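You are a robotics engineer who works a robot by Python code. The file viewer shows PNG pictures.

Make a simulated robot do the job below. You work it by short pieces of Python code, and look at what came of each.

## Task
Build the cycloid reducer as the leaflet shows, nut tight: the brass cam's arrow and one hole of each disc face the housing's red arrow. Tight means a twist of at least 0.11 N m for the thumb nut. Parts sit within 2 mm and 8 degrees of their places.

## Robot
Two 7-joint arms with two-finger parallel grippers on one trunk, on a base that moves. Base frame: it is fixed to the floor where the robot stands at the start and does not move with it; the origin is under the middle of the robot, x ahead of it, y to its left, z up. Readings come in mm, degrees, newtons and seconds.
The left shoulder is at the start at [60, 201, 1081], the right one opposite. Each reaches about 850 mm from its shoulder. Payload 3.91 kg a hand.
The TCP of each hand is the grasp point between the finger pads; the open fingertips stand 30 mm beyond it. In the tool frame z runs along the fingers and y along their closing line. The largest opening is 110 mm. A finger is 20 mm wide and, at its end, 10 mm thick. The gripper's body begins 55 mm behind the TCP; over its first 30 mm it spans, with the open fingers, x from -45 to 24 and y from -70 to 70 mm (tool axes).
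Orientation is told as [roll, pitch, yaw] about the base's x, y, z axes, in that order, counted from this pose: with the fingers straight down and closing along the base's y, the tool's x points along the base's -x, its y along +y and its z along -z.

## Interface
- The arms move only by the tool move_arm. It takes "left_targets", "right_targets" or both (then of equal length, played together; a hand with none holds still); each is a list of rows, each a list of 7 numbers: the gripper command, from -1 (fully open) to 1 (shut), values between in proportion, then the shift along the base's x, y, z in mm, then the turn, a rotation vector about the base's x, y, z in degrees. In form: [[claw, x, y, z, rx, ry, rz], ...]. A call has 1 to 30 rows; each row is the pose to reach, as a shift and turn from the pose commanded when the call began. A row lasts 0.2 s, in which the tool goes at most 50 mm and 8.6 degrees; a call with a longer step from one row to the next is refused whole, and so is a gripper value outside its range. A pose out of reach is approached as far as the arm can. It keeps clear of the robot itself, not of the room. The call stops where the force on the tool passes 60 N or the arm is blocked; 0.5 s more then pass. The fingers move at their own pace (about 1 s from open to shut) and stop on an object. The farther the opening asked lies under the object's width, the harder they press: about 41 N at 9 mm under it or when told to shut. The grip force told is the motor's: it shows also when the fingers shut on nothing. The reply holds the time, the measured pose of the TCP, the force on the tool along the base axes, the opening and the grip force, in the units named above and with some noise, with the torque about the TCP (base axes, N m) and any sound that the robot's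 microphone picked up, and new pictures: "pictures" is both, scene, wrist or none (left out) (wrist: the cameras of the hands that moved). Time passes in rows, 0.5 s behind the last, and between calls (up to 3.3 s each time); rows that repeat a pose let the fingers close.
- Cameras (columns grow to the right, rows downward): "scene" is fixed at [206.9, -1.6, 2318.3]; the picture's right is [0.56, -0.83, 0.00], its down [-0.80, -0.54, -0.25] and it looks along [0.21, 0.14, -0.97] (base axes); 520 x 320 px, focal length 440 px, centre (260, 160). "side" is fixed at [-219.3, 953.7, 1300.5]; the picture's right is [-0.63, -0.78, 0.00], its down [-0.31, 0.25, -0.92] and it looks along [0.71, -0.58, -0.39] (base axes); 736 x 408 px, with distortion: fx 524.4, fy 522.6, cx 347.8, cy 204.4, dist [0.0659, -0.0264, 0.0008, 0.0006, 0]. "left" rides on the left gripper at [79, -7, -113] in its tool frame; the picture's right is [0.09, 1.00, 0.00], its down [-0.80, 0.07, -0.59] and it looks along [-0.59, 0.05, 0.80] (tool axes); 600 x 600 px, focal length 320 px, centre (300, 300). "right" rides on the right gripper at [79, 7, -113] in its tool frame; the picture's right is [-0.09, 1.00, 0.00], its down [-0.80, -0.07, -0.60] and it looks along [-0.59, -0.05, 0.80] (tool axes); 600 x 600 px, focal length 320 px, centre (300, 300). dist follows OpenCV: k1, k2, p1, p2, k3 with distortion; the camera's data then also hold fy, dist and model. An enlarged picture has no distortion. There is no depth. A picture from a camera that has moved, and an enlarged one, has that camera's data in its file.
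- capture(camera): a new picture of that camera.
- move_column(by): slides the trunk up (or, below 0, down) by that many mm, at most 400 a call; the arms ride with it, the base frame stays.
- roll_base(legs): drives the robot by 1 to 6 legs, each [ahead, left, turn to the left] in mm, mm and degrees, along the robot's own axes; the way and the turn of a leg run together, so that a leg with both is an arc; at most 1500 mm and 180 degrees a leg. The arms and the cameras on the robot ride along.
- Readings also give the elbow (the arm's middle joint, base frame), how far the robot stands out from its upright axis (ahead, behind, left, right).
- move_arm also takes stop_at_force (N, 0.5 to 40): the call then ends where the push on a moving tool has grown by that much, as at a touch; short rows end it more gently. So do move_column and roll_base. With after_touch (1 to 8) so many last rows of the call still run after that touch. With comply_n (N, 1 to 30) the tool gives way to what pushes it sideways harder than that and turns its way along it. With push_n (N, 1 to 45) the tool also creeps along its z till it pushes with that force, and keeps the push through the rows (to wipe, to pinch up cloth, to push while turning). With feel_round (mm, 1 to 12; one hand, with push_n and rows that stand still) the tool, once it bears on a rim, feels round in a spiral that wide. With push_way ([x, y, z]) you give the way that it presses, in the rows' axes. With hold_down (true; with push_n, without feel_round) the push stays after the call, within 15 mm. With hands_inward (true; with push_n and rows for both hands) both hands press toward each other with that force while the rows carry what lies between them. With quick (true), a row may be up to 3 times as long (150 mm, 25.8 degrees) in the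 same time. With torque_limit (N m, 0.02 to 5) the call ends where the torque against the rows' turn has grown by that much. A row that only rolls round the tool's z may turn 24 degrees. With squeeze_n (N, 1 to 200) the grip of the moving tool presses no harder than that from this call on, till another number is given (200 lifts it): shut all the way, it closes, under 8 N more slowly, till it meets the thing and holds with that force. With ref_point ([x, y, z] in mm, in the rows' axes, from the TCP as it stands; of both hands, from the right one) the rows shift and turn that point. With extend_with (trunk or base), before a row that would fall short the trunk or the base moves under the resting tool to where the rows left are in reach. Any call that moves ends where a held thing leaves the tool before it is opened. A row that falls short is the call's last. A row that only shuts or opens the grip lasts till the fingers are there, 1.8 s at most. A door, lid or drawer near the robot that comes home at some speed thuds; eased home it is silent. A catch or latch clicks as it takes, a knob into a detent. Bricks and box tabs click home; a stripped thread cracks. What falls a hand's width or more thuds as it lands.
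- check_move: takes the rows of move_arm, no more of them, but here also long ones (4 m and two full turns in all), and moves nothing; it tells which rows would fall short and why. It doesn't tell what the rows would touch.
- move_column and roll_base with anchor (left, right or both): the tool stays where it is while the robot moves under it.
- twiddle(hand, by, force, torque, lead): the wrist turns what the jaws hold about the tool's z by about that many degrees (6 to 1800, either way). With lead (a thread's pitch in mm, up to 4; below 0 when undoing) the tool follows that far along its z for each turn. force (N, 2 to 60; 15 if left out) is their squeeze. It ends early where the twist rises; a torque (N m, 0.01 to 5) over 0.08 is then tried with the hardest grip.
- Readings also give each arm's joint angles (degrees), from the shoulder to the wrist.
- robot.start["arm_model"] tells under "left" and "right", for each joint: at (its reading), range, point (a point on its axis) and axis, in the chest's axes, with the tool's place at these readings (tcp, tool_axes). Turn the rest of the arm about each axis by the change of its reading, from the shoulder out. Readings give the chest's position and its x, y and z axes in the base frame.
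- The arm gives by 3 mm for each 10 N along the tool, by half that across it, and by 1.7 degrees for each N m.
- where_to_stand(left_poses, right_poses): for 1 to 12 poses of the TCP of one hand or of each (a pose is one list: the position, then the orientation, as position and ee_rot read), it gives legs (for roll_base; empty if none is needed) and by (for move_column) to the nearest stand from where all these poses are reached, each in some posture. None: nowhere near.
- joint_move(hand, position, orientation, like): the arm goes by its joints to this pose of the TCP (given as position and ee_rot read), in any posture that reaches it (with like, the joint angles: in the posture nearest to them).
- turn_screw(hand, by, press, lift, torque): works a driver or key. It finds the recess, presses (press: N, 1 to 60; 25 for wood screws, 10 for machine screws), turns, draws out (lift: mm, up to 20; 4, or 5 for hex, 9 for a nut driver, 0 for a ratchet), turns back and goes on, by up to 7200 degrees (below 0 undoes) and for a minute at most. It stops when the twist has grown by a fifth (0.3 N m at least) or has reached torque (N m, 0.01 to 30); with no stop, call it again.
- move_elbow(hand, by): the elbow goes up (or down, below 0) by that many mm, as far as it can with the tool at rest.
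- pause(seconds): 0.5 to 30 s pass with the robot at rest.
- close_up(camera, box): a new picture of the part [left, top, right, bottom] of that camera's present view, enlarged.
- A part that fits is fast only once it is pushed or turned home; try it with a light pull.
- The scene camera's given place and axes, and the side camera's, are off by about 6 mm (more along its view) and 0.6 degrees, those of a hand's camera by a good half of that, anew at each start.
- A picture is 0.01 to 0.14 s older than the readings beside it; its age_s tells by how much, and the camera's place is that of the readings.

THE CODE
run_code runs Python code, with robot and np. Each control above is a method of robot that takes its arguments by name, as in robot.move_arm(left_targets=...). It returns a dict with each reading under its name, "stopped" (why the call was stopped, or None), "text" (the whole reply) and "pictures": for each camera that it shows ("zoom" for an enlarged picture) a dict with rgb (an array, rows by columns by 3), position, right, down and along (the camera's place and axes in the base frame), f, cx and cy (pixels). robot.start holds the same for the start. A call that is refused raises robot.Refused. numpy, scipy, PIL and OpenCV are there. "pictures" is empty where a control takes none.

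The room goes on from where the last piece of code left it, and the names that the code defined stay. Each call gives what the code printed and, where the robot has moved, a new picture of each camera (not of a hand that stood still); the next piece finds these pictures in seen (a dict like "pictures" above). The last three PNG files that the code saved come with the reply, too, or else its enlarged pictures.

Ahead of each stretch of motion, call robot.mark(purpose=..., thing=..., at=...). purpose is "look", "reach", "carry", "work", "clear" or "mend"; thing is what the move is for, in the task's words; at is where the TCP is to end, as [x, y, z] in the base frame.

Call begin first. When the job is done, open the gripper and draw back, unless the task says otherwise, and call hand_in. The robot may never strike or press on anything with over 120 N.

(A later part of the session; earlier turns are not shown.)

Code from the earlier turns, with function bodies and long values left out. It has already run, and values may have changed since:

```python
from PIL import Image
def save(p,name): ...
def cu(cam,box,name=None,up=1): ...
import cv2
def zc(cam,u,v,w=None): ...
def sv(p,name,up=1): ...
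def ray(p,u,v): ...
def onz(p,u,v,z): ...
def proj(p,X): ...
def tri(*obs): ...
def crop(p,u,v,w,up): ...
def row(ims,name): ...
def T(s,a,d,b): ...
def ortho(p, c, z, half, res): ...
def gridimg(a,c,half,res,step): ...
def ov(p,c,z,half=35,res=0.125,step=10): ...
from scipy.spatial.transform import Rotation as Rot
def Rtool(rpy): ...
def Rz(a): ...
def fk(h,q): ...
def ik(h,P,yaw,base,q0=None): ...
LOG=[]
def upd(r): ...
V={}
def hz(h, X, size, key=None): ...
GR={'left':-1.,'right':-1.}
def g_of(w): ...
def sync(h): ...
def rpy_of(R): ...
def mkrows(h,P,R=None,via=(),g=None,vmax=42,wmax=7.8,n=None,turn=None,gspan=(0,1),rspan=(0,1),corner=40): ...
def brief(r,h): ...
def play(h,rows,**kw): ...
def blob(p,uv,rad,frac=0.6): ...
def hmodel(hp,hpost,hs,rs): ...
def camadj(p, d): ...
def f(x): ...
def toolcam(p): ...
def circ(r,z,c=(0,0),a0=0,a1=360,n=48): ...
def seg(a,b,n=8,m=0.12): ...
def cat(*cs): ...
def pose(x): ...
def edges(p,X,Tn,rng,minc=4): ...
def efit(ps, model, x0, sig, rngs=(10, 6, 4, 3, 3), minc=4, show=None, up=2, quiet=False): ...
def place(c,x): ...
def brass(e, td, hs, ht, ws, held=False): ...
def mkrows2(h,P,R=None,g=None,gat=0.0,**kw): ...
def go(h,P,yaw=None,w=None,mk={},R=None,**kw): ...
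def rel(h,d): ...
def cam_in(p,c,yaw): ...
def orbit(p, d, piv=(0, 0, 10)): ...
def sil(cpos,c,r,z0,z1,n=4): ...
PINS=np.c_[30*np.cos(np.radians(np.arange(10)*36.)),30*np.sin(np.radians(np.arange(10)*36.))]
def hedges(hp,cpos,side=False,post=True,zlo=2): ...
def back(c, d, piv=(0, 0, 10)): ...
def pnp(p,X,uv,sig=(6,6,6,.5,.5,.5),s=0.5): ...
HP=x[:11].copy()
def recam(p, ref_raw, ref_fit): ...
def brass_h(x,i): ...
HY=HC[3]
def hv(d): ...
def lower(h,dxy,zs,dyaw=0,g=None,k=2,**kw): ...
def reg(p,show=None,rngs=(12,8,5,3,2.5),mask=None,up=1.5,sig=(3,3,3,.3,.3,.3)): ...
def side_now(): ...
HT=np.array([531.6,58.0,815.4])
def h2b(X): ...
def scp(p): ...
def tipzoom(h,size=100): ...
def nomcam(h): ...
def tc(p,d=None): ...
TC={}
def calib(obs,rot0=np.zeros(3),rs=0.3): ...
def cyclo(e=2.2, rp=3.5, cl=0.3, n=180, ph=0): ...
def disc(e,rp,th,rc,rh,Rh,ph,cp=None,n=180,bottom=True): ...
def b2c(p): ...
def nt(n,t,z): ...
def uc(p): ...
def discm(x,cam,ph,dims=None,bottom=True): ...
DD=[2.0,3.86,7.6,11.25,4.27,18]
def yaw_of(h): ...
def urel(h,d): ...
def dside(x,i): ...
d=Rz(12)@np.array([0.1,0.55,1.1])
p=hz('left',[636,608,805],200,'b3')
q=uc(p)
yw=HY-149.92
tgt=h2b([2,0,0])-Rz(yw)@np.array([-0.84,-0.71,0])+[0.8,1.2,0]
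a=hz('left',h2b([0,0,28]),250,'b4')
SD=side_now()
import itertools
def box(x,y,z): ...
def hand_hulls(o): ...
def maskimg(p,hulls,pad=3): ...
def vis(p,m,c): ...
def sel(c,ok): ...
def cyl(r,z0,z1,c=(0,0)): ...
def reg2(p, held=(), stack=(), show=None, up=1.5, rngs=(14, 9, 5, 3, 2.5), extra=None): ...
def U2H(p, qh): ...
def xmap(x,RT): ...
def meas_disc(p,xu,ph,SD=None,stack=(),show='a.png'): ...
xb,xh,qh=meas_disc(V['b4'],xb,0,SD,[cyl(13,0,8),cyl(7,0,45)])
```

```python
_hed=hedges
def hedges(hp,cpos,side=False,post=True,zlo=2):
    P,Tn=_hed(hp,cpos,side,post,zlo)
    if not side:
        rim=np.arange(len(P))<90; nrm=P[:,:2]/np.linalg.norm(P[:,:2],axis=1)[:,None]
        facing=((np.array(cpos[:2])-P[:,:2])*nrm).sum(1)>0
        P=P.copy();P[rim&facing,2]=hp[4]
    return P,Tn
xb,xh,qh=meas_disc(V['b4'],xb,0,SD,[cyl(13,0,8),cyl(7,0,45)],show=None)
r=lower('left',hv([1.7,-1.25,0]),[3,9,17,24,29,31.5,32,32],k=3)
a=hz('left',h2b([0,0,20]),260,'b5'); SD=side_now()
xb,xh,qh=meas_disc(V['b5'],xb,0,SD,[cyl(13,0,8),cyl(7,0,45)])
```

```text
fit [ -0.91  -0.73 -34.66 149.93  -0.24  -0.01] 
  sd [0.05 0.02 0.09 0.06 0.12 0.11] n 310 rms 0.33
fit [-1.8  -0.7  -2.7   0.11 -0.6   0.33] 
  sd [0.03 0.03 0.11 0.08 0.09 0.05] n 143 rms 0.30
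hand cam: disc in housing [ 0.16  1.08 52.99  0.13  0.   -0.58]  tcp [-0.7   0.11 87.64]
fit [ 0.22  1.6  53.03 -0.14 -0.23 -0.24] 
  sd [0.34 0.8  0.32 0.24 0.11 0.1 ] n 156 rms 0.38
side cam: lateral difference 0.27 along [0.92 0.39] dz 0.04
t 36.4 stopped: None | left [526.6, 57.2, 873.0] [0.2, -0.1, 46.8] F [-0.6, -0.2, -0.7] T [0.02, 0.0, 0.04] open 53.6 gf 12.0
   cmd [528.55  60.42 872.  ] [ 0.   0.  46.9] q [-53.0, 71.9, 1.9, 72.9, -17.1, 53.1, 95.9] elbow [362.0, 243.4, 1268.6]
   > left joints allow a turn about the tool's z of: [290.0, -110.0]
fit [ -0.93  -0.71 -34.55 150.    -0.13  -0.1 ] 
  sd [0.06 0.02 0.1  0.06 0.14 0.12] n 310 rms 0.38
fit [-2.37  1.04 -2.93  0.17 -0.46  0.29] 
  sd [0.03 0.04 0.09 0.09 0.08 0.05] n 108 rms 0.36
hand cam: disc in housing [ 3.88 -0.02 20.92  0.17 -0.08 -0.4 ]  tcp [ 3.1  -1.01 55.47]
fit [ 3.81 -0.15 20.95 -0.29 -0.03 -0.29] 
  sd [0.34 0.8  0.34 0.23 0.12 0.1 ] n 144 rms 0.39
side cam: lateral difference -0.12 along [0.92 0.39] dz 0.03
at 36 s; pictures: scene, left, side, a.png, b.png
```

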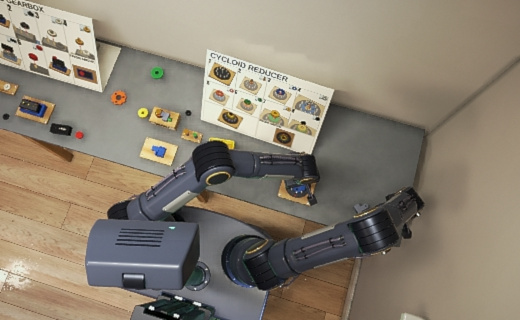

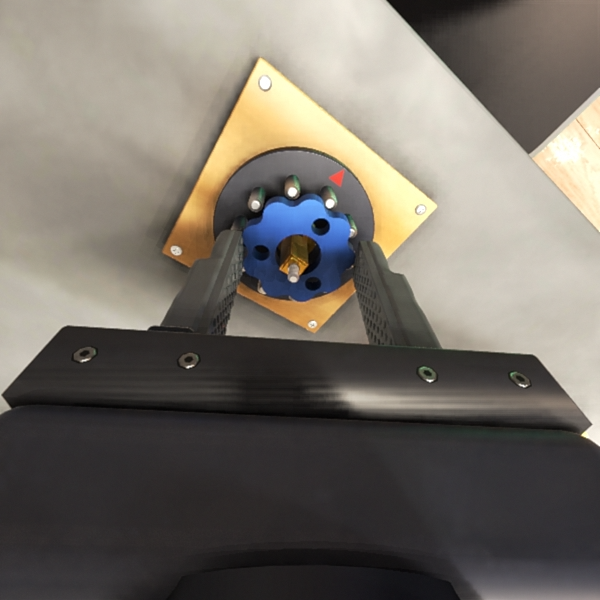

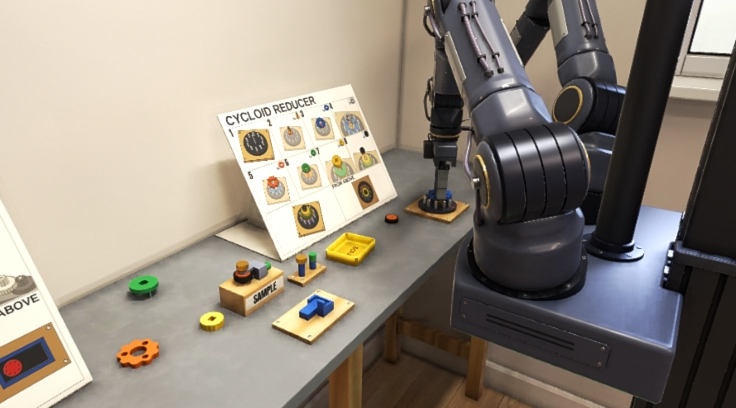

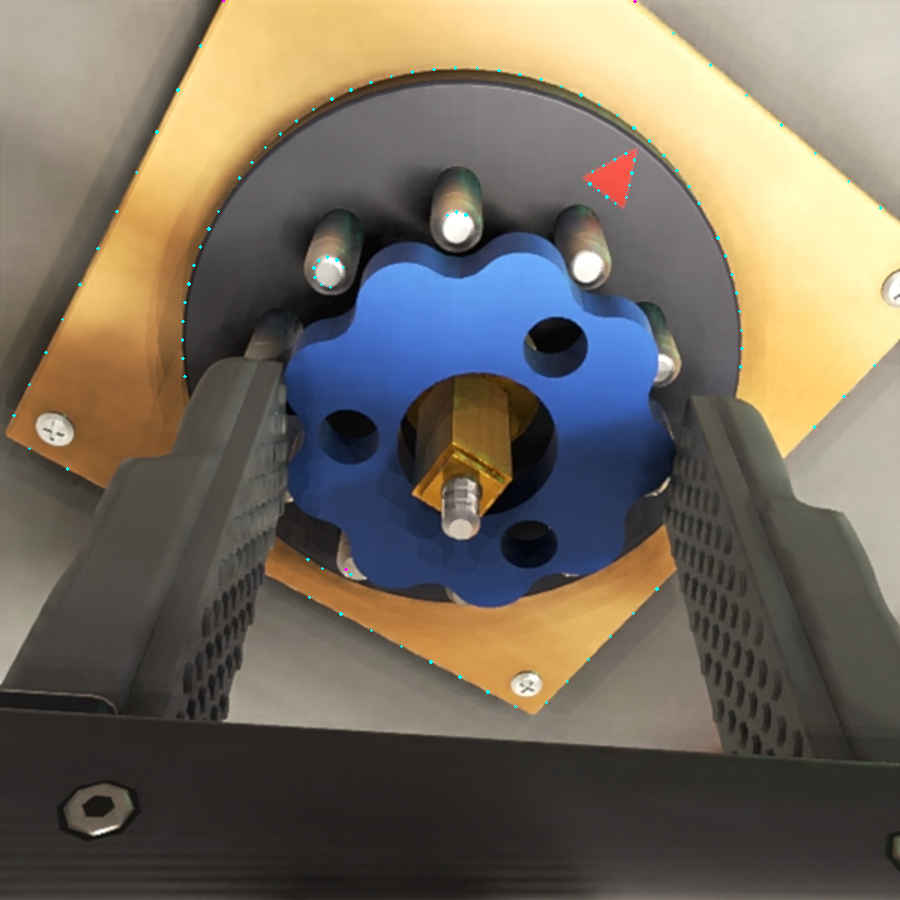

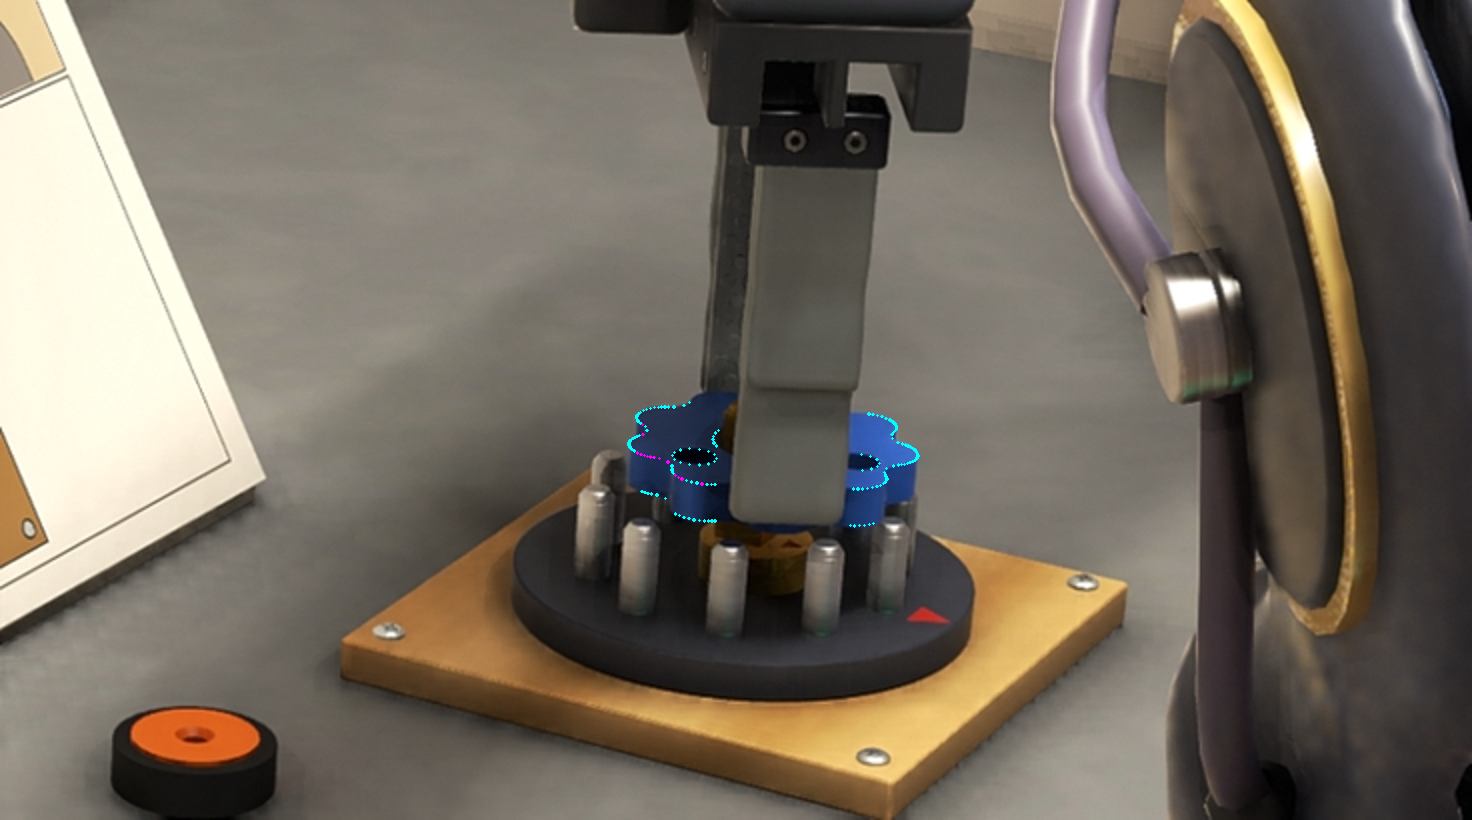

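```python
r=upd(robot.pause(seconds=1.0));brief(r,'left')
a=hz('left',h2b([0,0,20]),260,'b6'); SD=side_now()
xb,xh,qh=meas_disc(V['b6'],xb,0,SD,[cyl(13,0,8),cyl(7,0,45)],show=None)
for L in LOG[-8:]: print(L['t'],L['left_position'],L['chest position'],L['chest axes'][2],L['trunk travel left (down, up)'],L['robot x, y, heading'])
```

```text
t 37.4 stopped: None | left [526.7, 57.1, 873.2] [0.1, -0.1, 46.8] F [0.3, -0.1, 0.4] T [0.02, 0.02, 0.0] open 53.6 gf 11.6
   cmd [528.55  60.42 872.  ] [ 0.   0.  46.9] q [-53.0, 71.8, 1.9, 72.9, -17.1, 53.1, 95.9] elbow [362.0, 243.4, 1268.6]
fit [ -0.95  -0.7  -34.52 149.99  -0.09  -0.1 ] 
  sd [0.06 0.02 0.1  0.06 0.14 0.12] n 307 rms 0.37
fit [-2.37  1.07 -2.88  0.2  -0.43  0.29] 
  sd [0.03 0.04 0.09 0.09 0.08 0.05] n 106 rms 0.34
hand cam: disc in housing [ 3.91  0.17 21.2   0.16 -0.07 -0.37]  tcp [ 3.14 -0.85 55.71]
fit [ 3.83  0.09 21.21 -0.38  0.   -0.26] 
  sd [0.34 0.8  0.34 0.23 0.12 0.1 ] n 144 rms 0.39
side cam: lateral difference -0.10 along [0.92 0.39] dz 0.01
19.6 [191.4, 763.3, 1082.7] [119.3, 175.0, 1080.2] [0.0009, 0.0009, 1.0] [-525.0, 65.0] [119.0, 173.7, 17.0]
23.0 [189.9, 761.8, 1082.3] [120.6, 174.9, 1081.4] [0.0011, 0.0002, 1.0] [-525.0, 65.0] [119.0, 173.7, 17.0]
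27.3 [634.5, 605.9, 861.0] [121.8, 174.5, 1080.8] [0.0023, 0.0, 1.0] [-525.0, 65.0] [119.0, 173.7, 17.0]
28.4 [634.2, 607.2, 833.1] [121.9, 174.5, 1080.8] [0.0024, 0.0, 1.0] [-525.0, 65.0] [119.0, 173.7, 17.0]
30.0 [636.8, 607.7, 834.6] [121.8, 174.4, 1080.8] [0.0023, -0.0001, 1.0] [-525.0, 65.0] [119.0, 173.7, 17.0]
34.7 [531.2, 56.6, 905.5] [122.2, 172.7, 1079.1] [0.0022, -0.0014, 1.0] [-525.0, 65.0] [119.0, 173.7, 17.0]
36.4 [526.6, 57.2, 873.0] [122.3, 172.7, 1079.1] [0.0022, -0.0015, 1.0] [-525.0, 65.0] [119.0, 173.7, 17.0]
37.4 [526.7, 57.1, 873.2] [122.3, 172.7, 1079.1] [0.0022, -0.0015, 1.0] [-525.0, 65.0] [119.0, 173.7, 17.0]
at 37 s; pictures: scene, side, b.png
```

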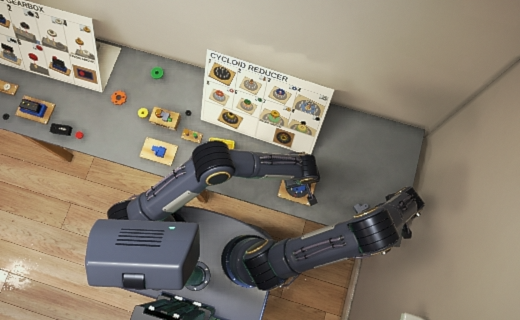

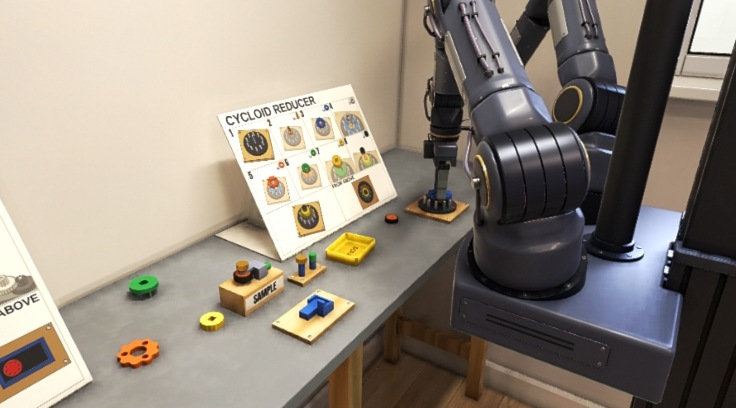

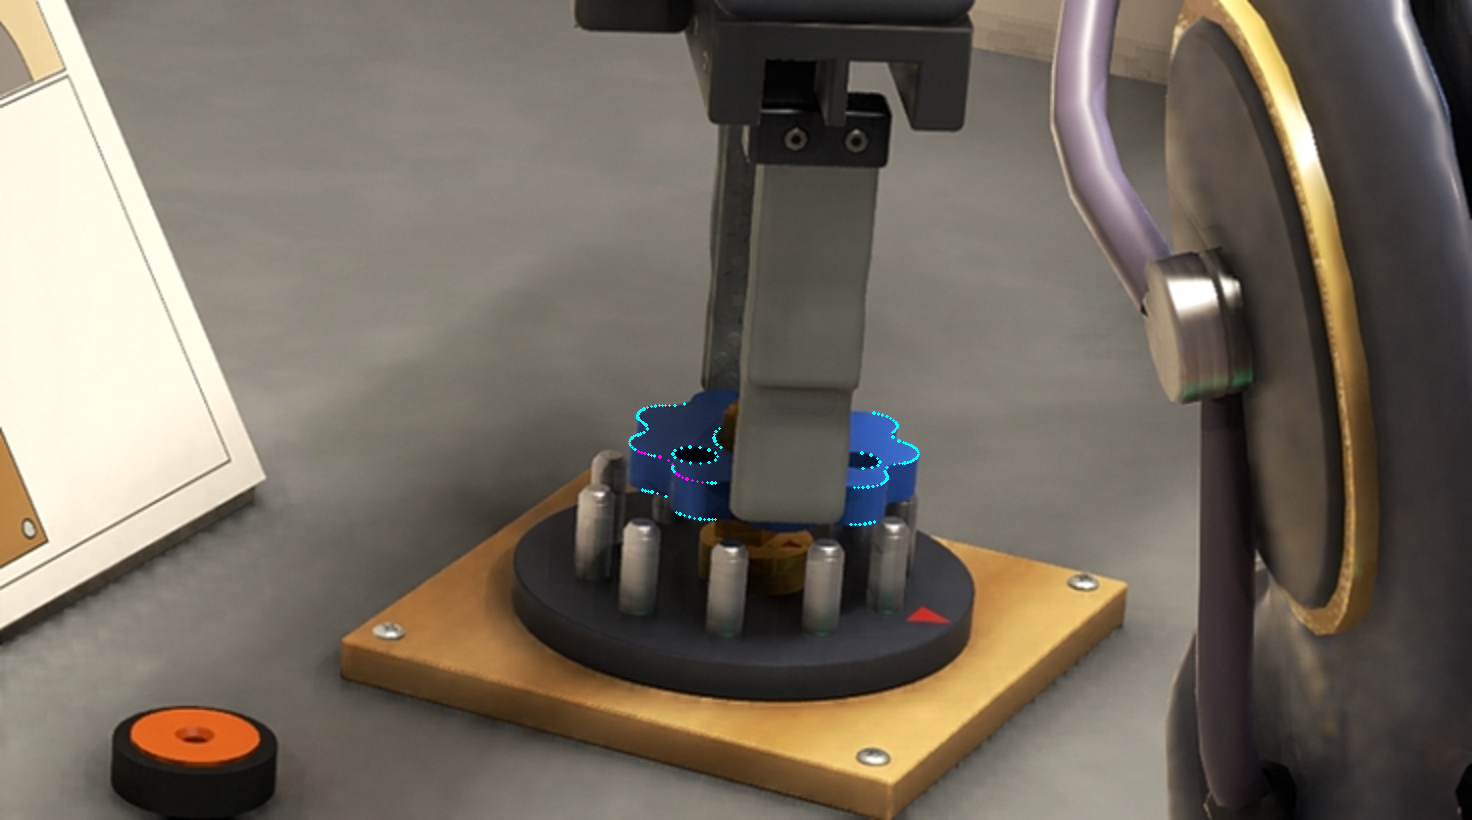

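```python
r=lower('left',hv([-1.85,-0.15,0]),[1.2,2.4,2.4],k=2)
a=hz('left',h2b([0,0,20]),260,'b7'); SD=side_now()
xb,xh,qh=meas_disc(V['b7'],xb,0,SD,[cyl(13,0,8),cyl(7,0,45)],show=None)
```

```text
t 38.1 stopped: None | left [528.3, 57.2, 871.0] [0.1, -0.1, 46.8] F [0.3, 0.4, 0.1] T [0.02, 0.0, -0.02] open 53.6 gf 12.4
   cmd [530.28  61.1  869.6 ] [ 0.   0.  46.9] q [-52.8, 72.1, 1.8, 72.6, -17.1, 53.0, 95.7] elbow [365.0, 243.5, 1268.4]
   > left joints allow a turn about the tool's z of: [290.0, -110.0]
fit [ -0.95  -0.7  -34.49 149.98  -0.1   -0.13] 
  sd [0.06 0.02 0.09 0.06 0.14 0.12] n 307 rms 0.35
fit [-1.77 -0.77 -2.18  0.13 -0.45  0.25] 
  sd [0.03 0.04 0.09 0.09 0.09 0.06] n 106 rms 0.35
hand cam: disc in housing [ 1.86 -0.13 19.41  0.12 -0.15 -0.36]  tcp [ 1.07 -1.11 53.9 ]
fit [ 1.87 -0.2  19.55 -0.18 -0.05 -0.29] 
  sd [0.34 0.8  0.34 0.23 0.12 0.1 ] n 139 rms 0.38
side cam: lateral difference -0.02 along [0.92 0.39] dz 0.14
at 38 s; pictures: scene, side, b.png
```

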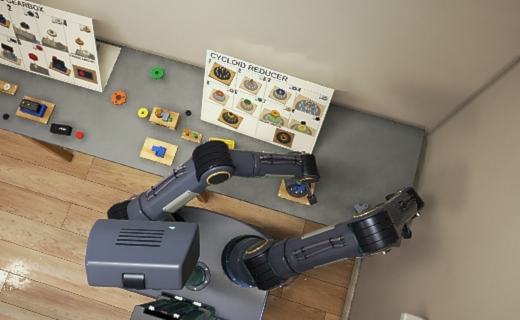

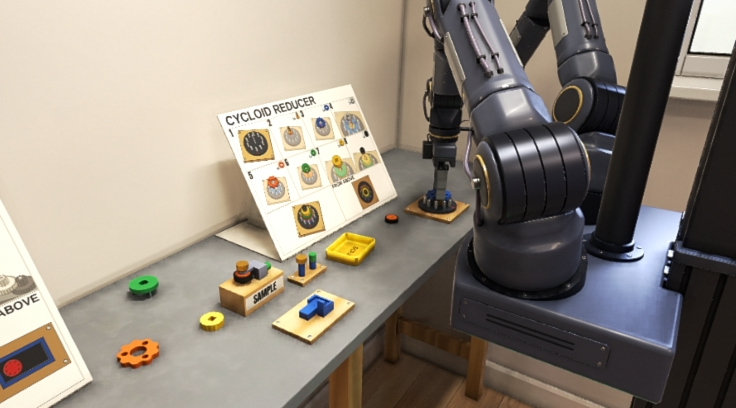

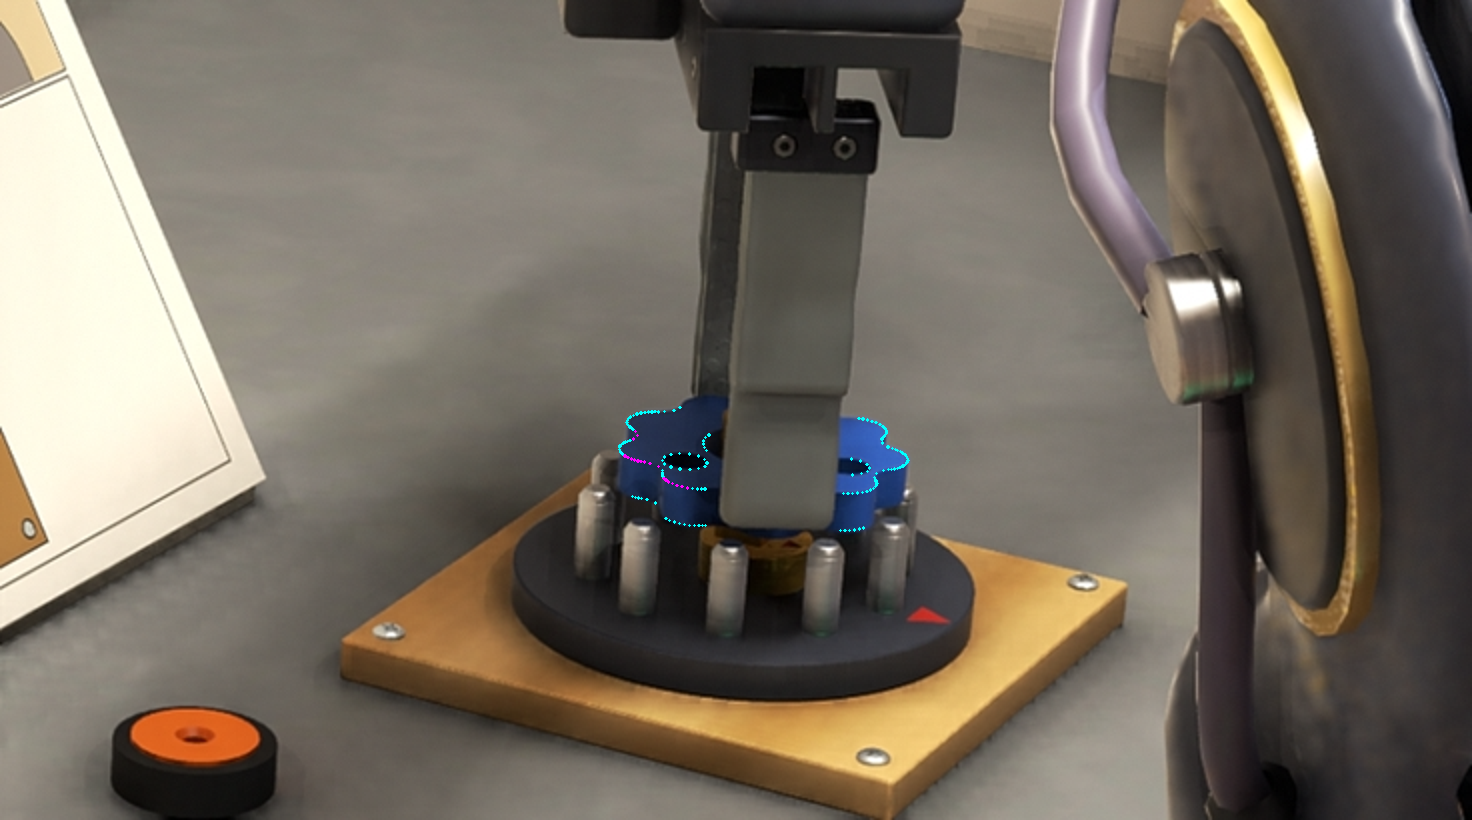

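```python
r=lower('left',hv([0.05,0.1,0]),[1.5,3,4.3,5.4,6.2,6.2],k=2,stop_at_force=3)
a=hz('left',h2b([0,0,16]),270,'b8'); SD=side_now()
xb,xh,qh=meas_disc(V['b8'],xb,0,SD,[cyl(13,0,8),cyl(7,0,45)])
```

```text
t 39.5 stopped: None | left [528.7, 57.8, 866.0] [0.1, 0.0, 46.7] F [-1.7, -0.8, 1.3] T [-0.04, 0.03, -0.04] open 53.6 gf 12.0
   cmd [530.26  60.99 863.4 ] [ 0.   0.  46.9] q [-52.6, 72.8, 1.7, 72.7, -17.1, 52.2, 95.6] elbow [367.0, 244.7, 1263.3]
   > left joints allow a turn about the tool's z of: [290.0, -110.0]
fit [ -0.95  -0.71 -34.49 149.95  -0.21  -0.13] 
  sd [0.06 0.02 0.1  0.06 0.13 0.12] n 306 rms 0.33
fit [-2.12  0.78 -2.34  0.   -0.51  0.25] 
  sd [0.03 0.04 0.08 0.09 0.09 0.05] n 121 rms 0.43
hand cam: disc in housing [ 1.68 -0.29 13.08  0.09  0.04 -0.29]  tcp [ 0.91 -1.34 47.56]
fit [ 1.5  -0.22 13.04 -0.24 -0.   -0.15] 
  sd [0.34 0.79 0.34 0.21 0.11 0.1 ] n 155 rms 0.37
side cam: lateral difference -0.14 along [0.92 0.39] dz -0.04
at 40 s; pictures: scene, left, side, a.png, b.png
```

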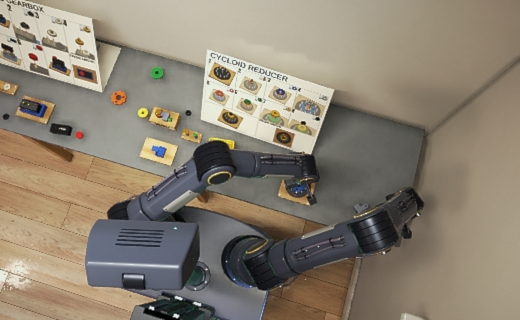

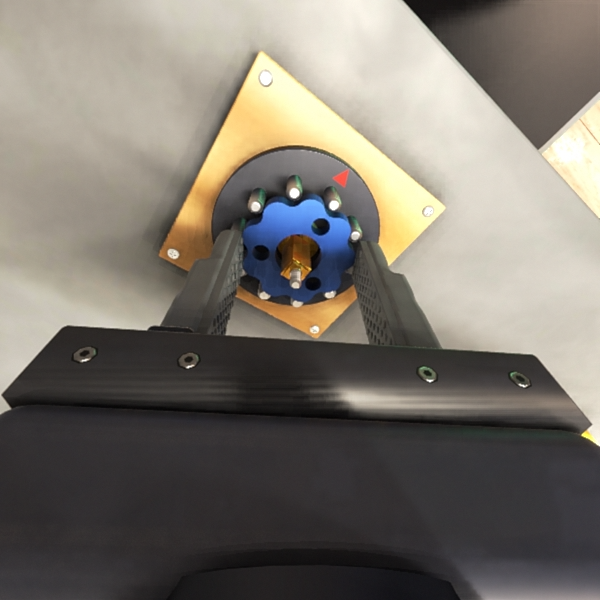

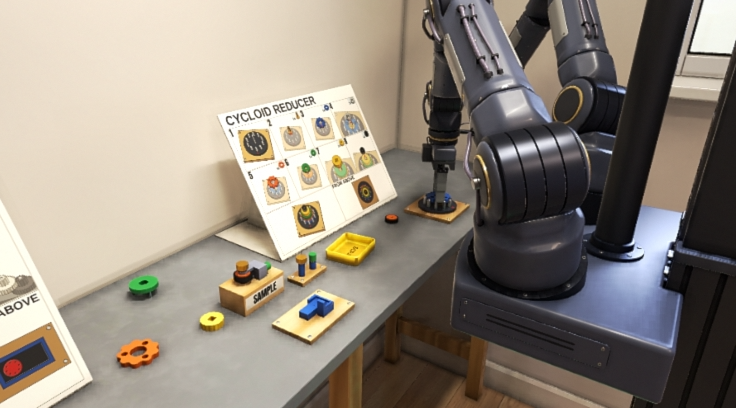

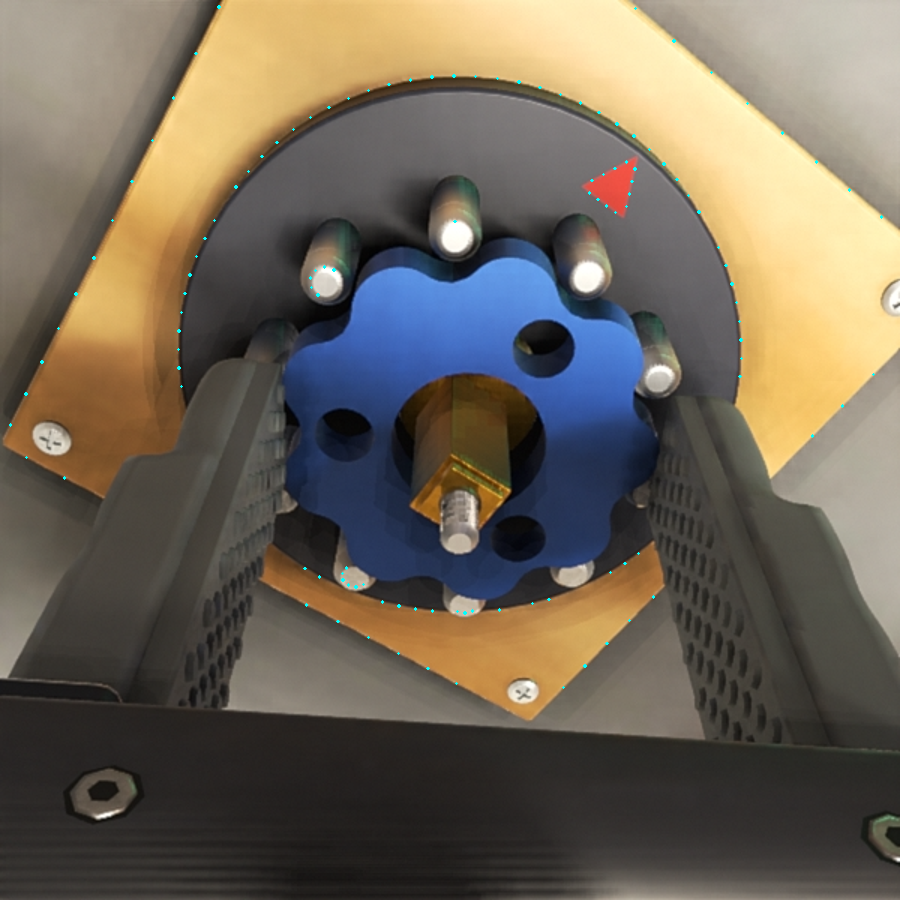

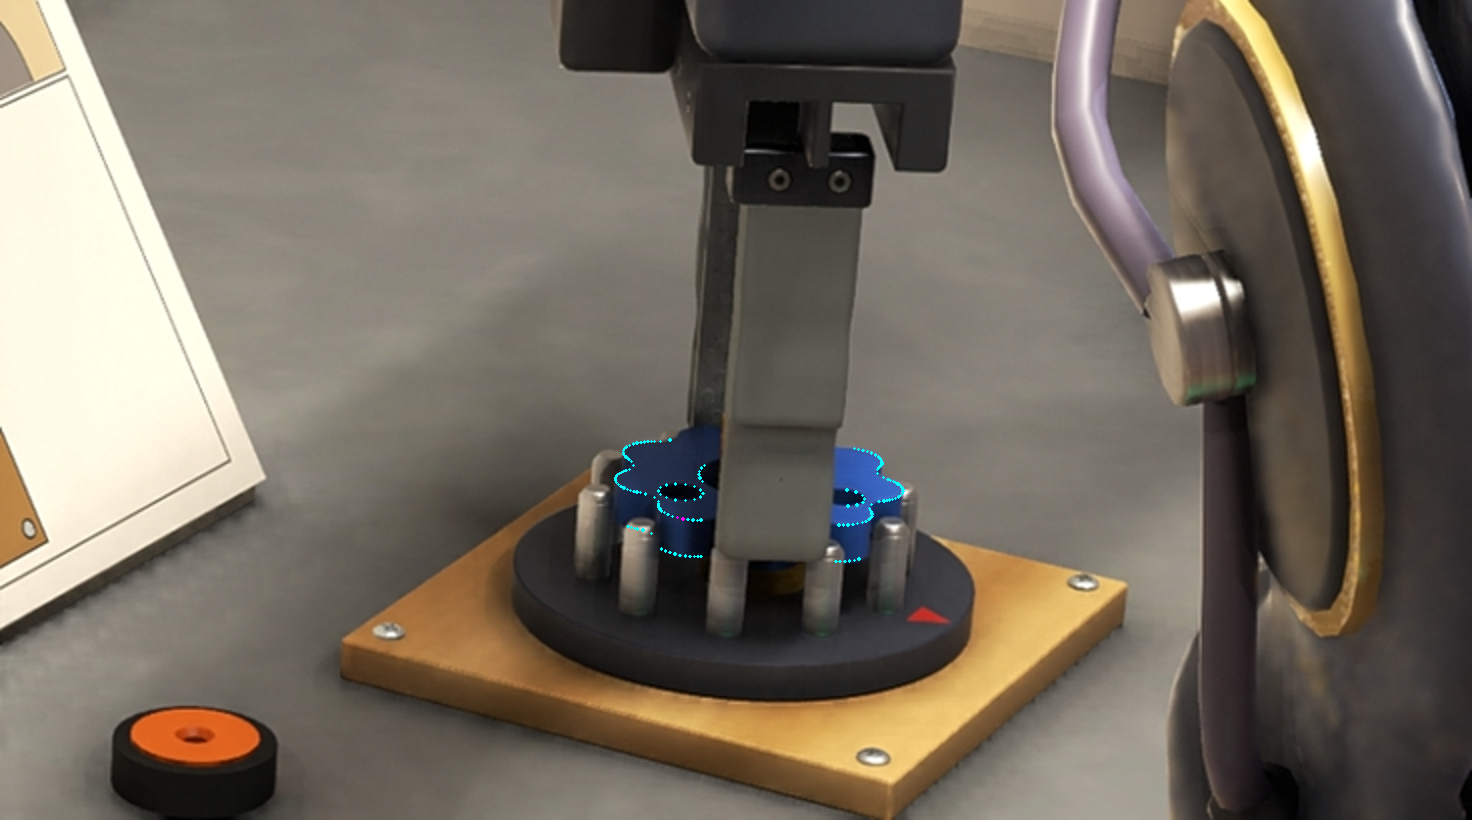

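```python
r=lower('left',hv([0.6,0.3,0]),[0,0],k=1)
a=hz('left',h2b([0,0,16]),270,'b9'); SD=side_now()
xb,xh,qh=meas_disc(V['b9'],xb,0,SD,[cyl(13,0,8),cyl(7,0,45)],show=None)
```

```text
t 40.0 stopped: None | left [528.7, 57.8, 866.1] [0.1, 0.0, 46.8] F [-0.1, 0.0, 0.5] T [0.02, 0.02, 0.0] open 53.6 gf 12.0
   cmd [529.77  60.53 863.4 ] [ 0.   0.  46.9] q [-52.7, 72.8, 1.7, 72.7, -17.1, 52.3, 95.7] elbow [367.0, 244.7, 1263.3]
   > left joints allow a turn about the tool's z of: [290.0, -110.0]
fit [ -0.95  -0.72 -34.49 149.97  -0.18  -0.11] 
  sd [0.06 0.02 0.1  0.06 0.13 0.12] n 307 rms 0.33
fit [-2.08  0.73 -2.3  -0.01 -0.45  0.23] 
  sd [0.04 0.04 0.09 0.09 0.09 0.06] n 120 rms 0.42
hand cam: disc in housing [ 1.71 -0.29 13.15  0.12 -0.04 -0.25]  tcp [ 0.98 -1.3  47.64]
fit [ 1.57 -0.27 13.13 -0.16 -0.05 -0.17] 
  sd [0.34 0.79 0.34 0.21 0.11 0.1 ] n 155 rms 0.37
side cam: lateral difference -0.12 along [0.92 0.39] dz -0.02
at 40 s; pictures: scene, side, b.png
```

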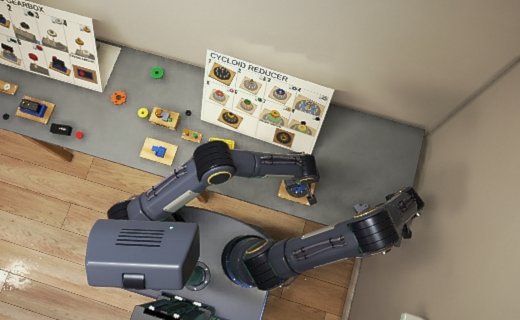

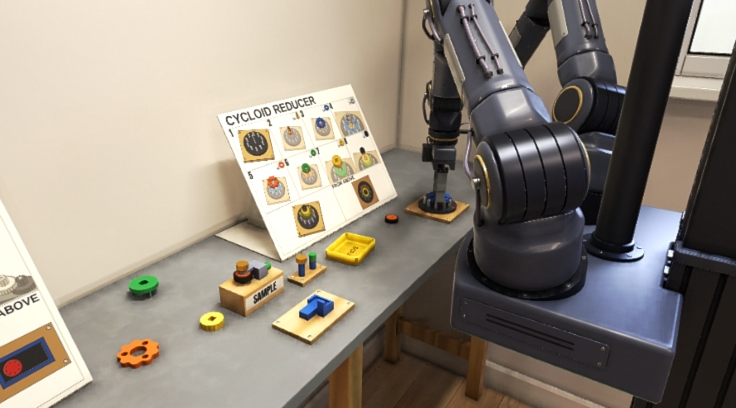

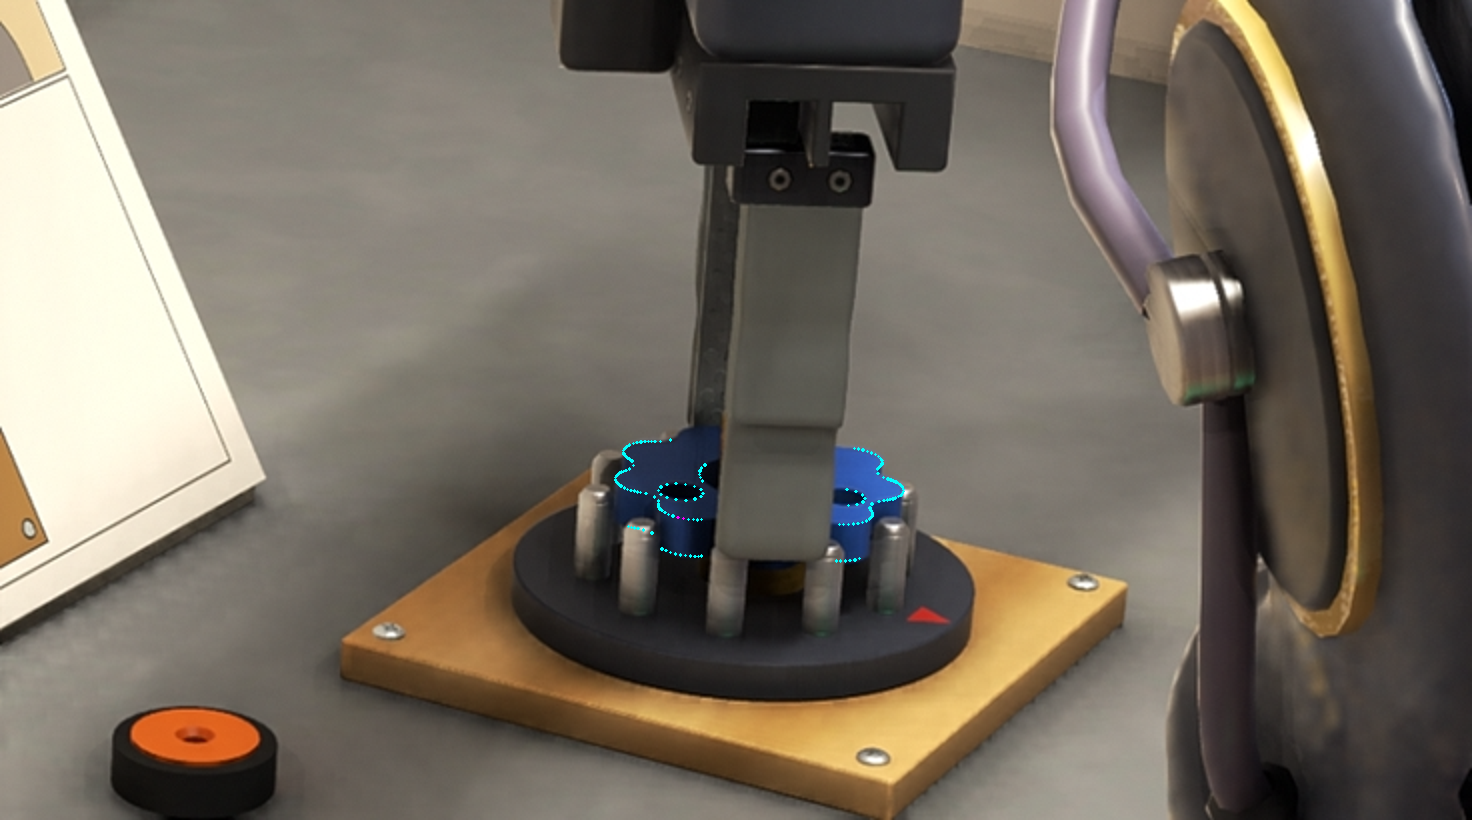

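```python
r=lower('left',hv([0.4,0.35,0]),[0,0],k=1)
a=hz('left',h2b([0,0,16]),270,'b10'); SD=side_now()
xb,xh,qh=meas_disc(V['b10'],xb,0,SD,[cyl(13,0,8),cyl(7,0,45)],show=None)
```

```text
t 40.5 stopped: None | left [528.5, 57.5, 866.1] [0.1, -0.1, 46.8] F [-0.5, 0.6, -0.1] T [0.01, 0.0, -0.02] open 53.6 gf 11.5
   cmd [529.49  60.08 863.4 ] [ 0.   0.  46.9] q [-52.7, 72.8, 1.7, 72.6, -17.1, 52.3, 95.8] elbow [364.0, 242.2, 1262.0]
   > left joints allow a turn about the tool's z of: [290.0, -110.0]
fit [ -0.93  -0.73 -34.51 149.93  -0.22  -0.17] 
  sd [0.06 0.02 0.1  0.06 0.13 0.12] n 304 rms 0.33
fit [-2.41  0.71 -2.12 -0.03 -0.28  0.16] 
  sd [0.04 0.04 0.09 0.09 0.1  0.06] n 124 rms 0.42
hand cam: disc in housing [ 1.93 -0.11 13.17  0.06 -0.12 -0.09]  tcp [ 1.28 -1.07 47.69]
fit [ 1.63  0.01 13.16 -0.21 -0.1  -0.08] 
  sd [0.34 0.8  0.34 0.22 0.11 0.1 ] n 152 rms 0.38
side cam: lateral difference -0.23 along [0.92 0.39] dz -0.02
at 41 s; pictures: scene, side, b.png
```

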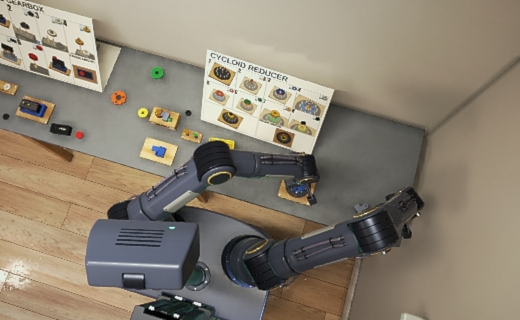

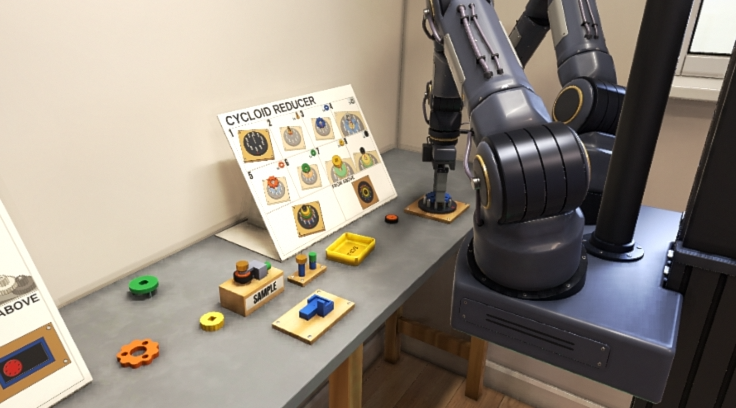

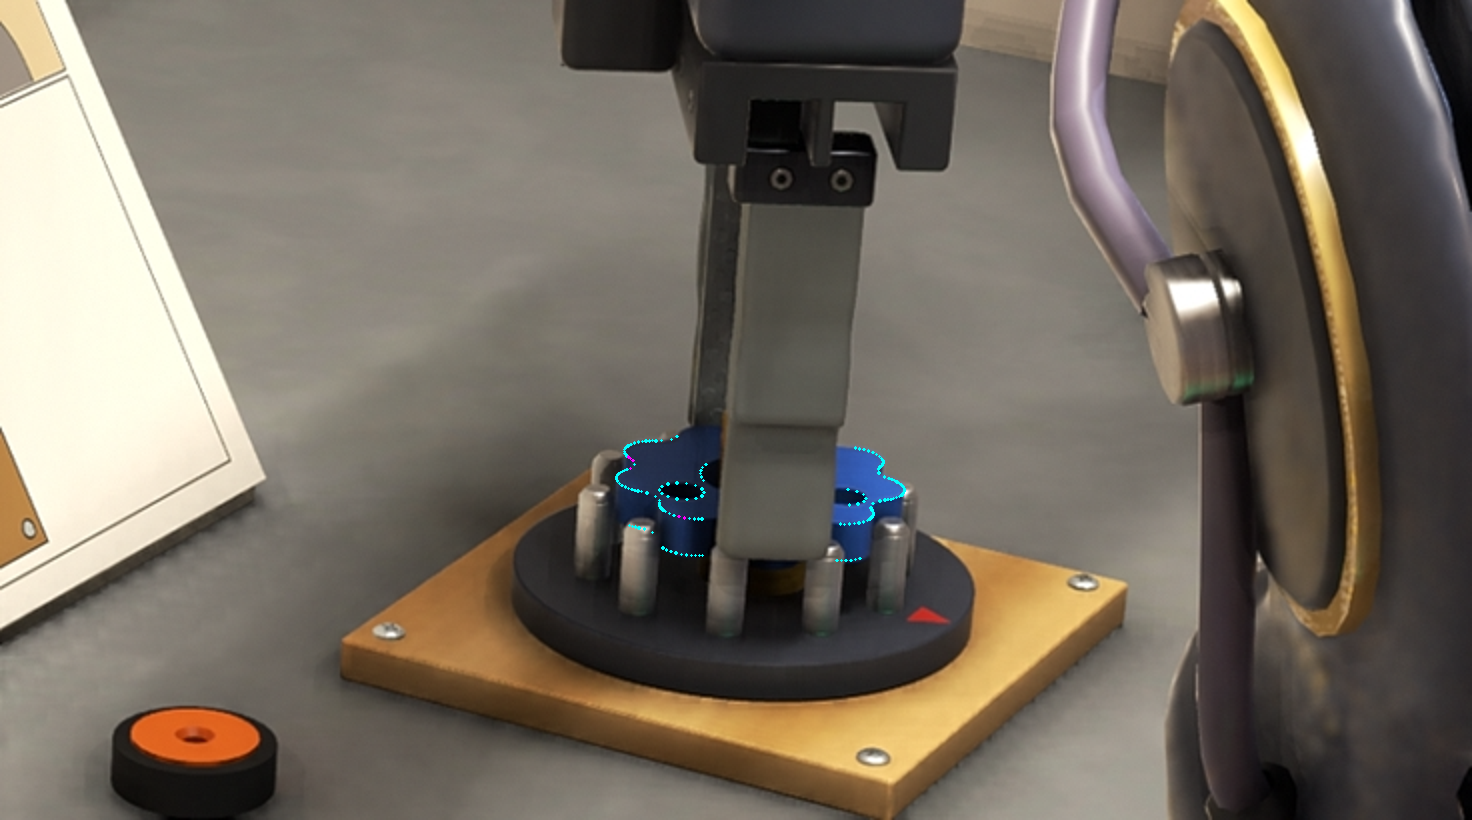

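```python
robot.mark(purpose='clear',thing='blue disc',at=[528.5,57.5,866])
r=play('left',[[g_of(68),0,0,0,0,0,0]]*2)
a=hz('left',h2b([0,0,10]),260,'b11'); SD=side_now()
qh=reg2(a,[],[cyl(28.5,0,12,(2,0)),cyl(7,0,45)])
row([Image.fromarray(a['rgb']).resize((900,900),Image.BICUBIC),crop(SD,372,225,300,3)],'a.png')
```

```text
t 41.5 stopped: None | left [528.9, 56.8, 865.2] [0.2, 0.0, 46.8] F [0.5, -0.4, -0.8] T [-0.03, 0.01, 0.01] open 67.9 gf 0.1
   cmd [529.49  60.08 863.4 ] [ 0.   0.  46.9] q [-52.8, 72.8, 1.7, 72.5, -17.1, 52.5, 95.8] elbow [364.4, 244.9, 1261.8]
   > left joints allow a turn about the tool's z of: [290.0, -110.0]
fit [-1.19 -0.08 -2.24  0.06 -0.53  0.21] 
  sd [0.03 0.03 0.07 0.06 0.06 0.04] n 195 rms 0.49
at 42 s; pictures: scene, left, side, a.png
```

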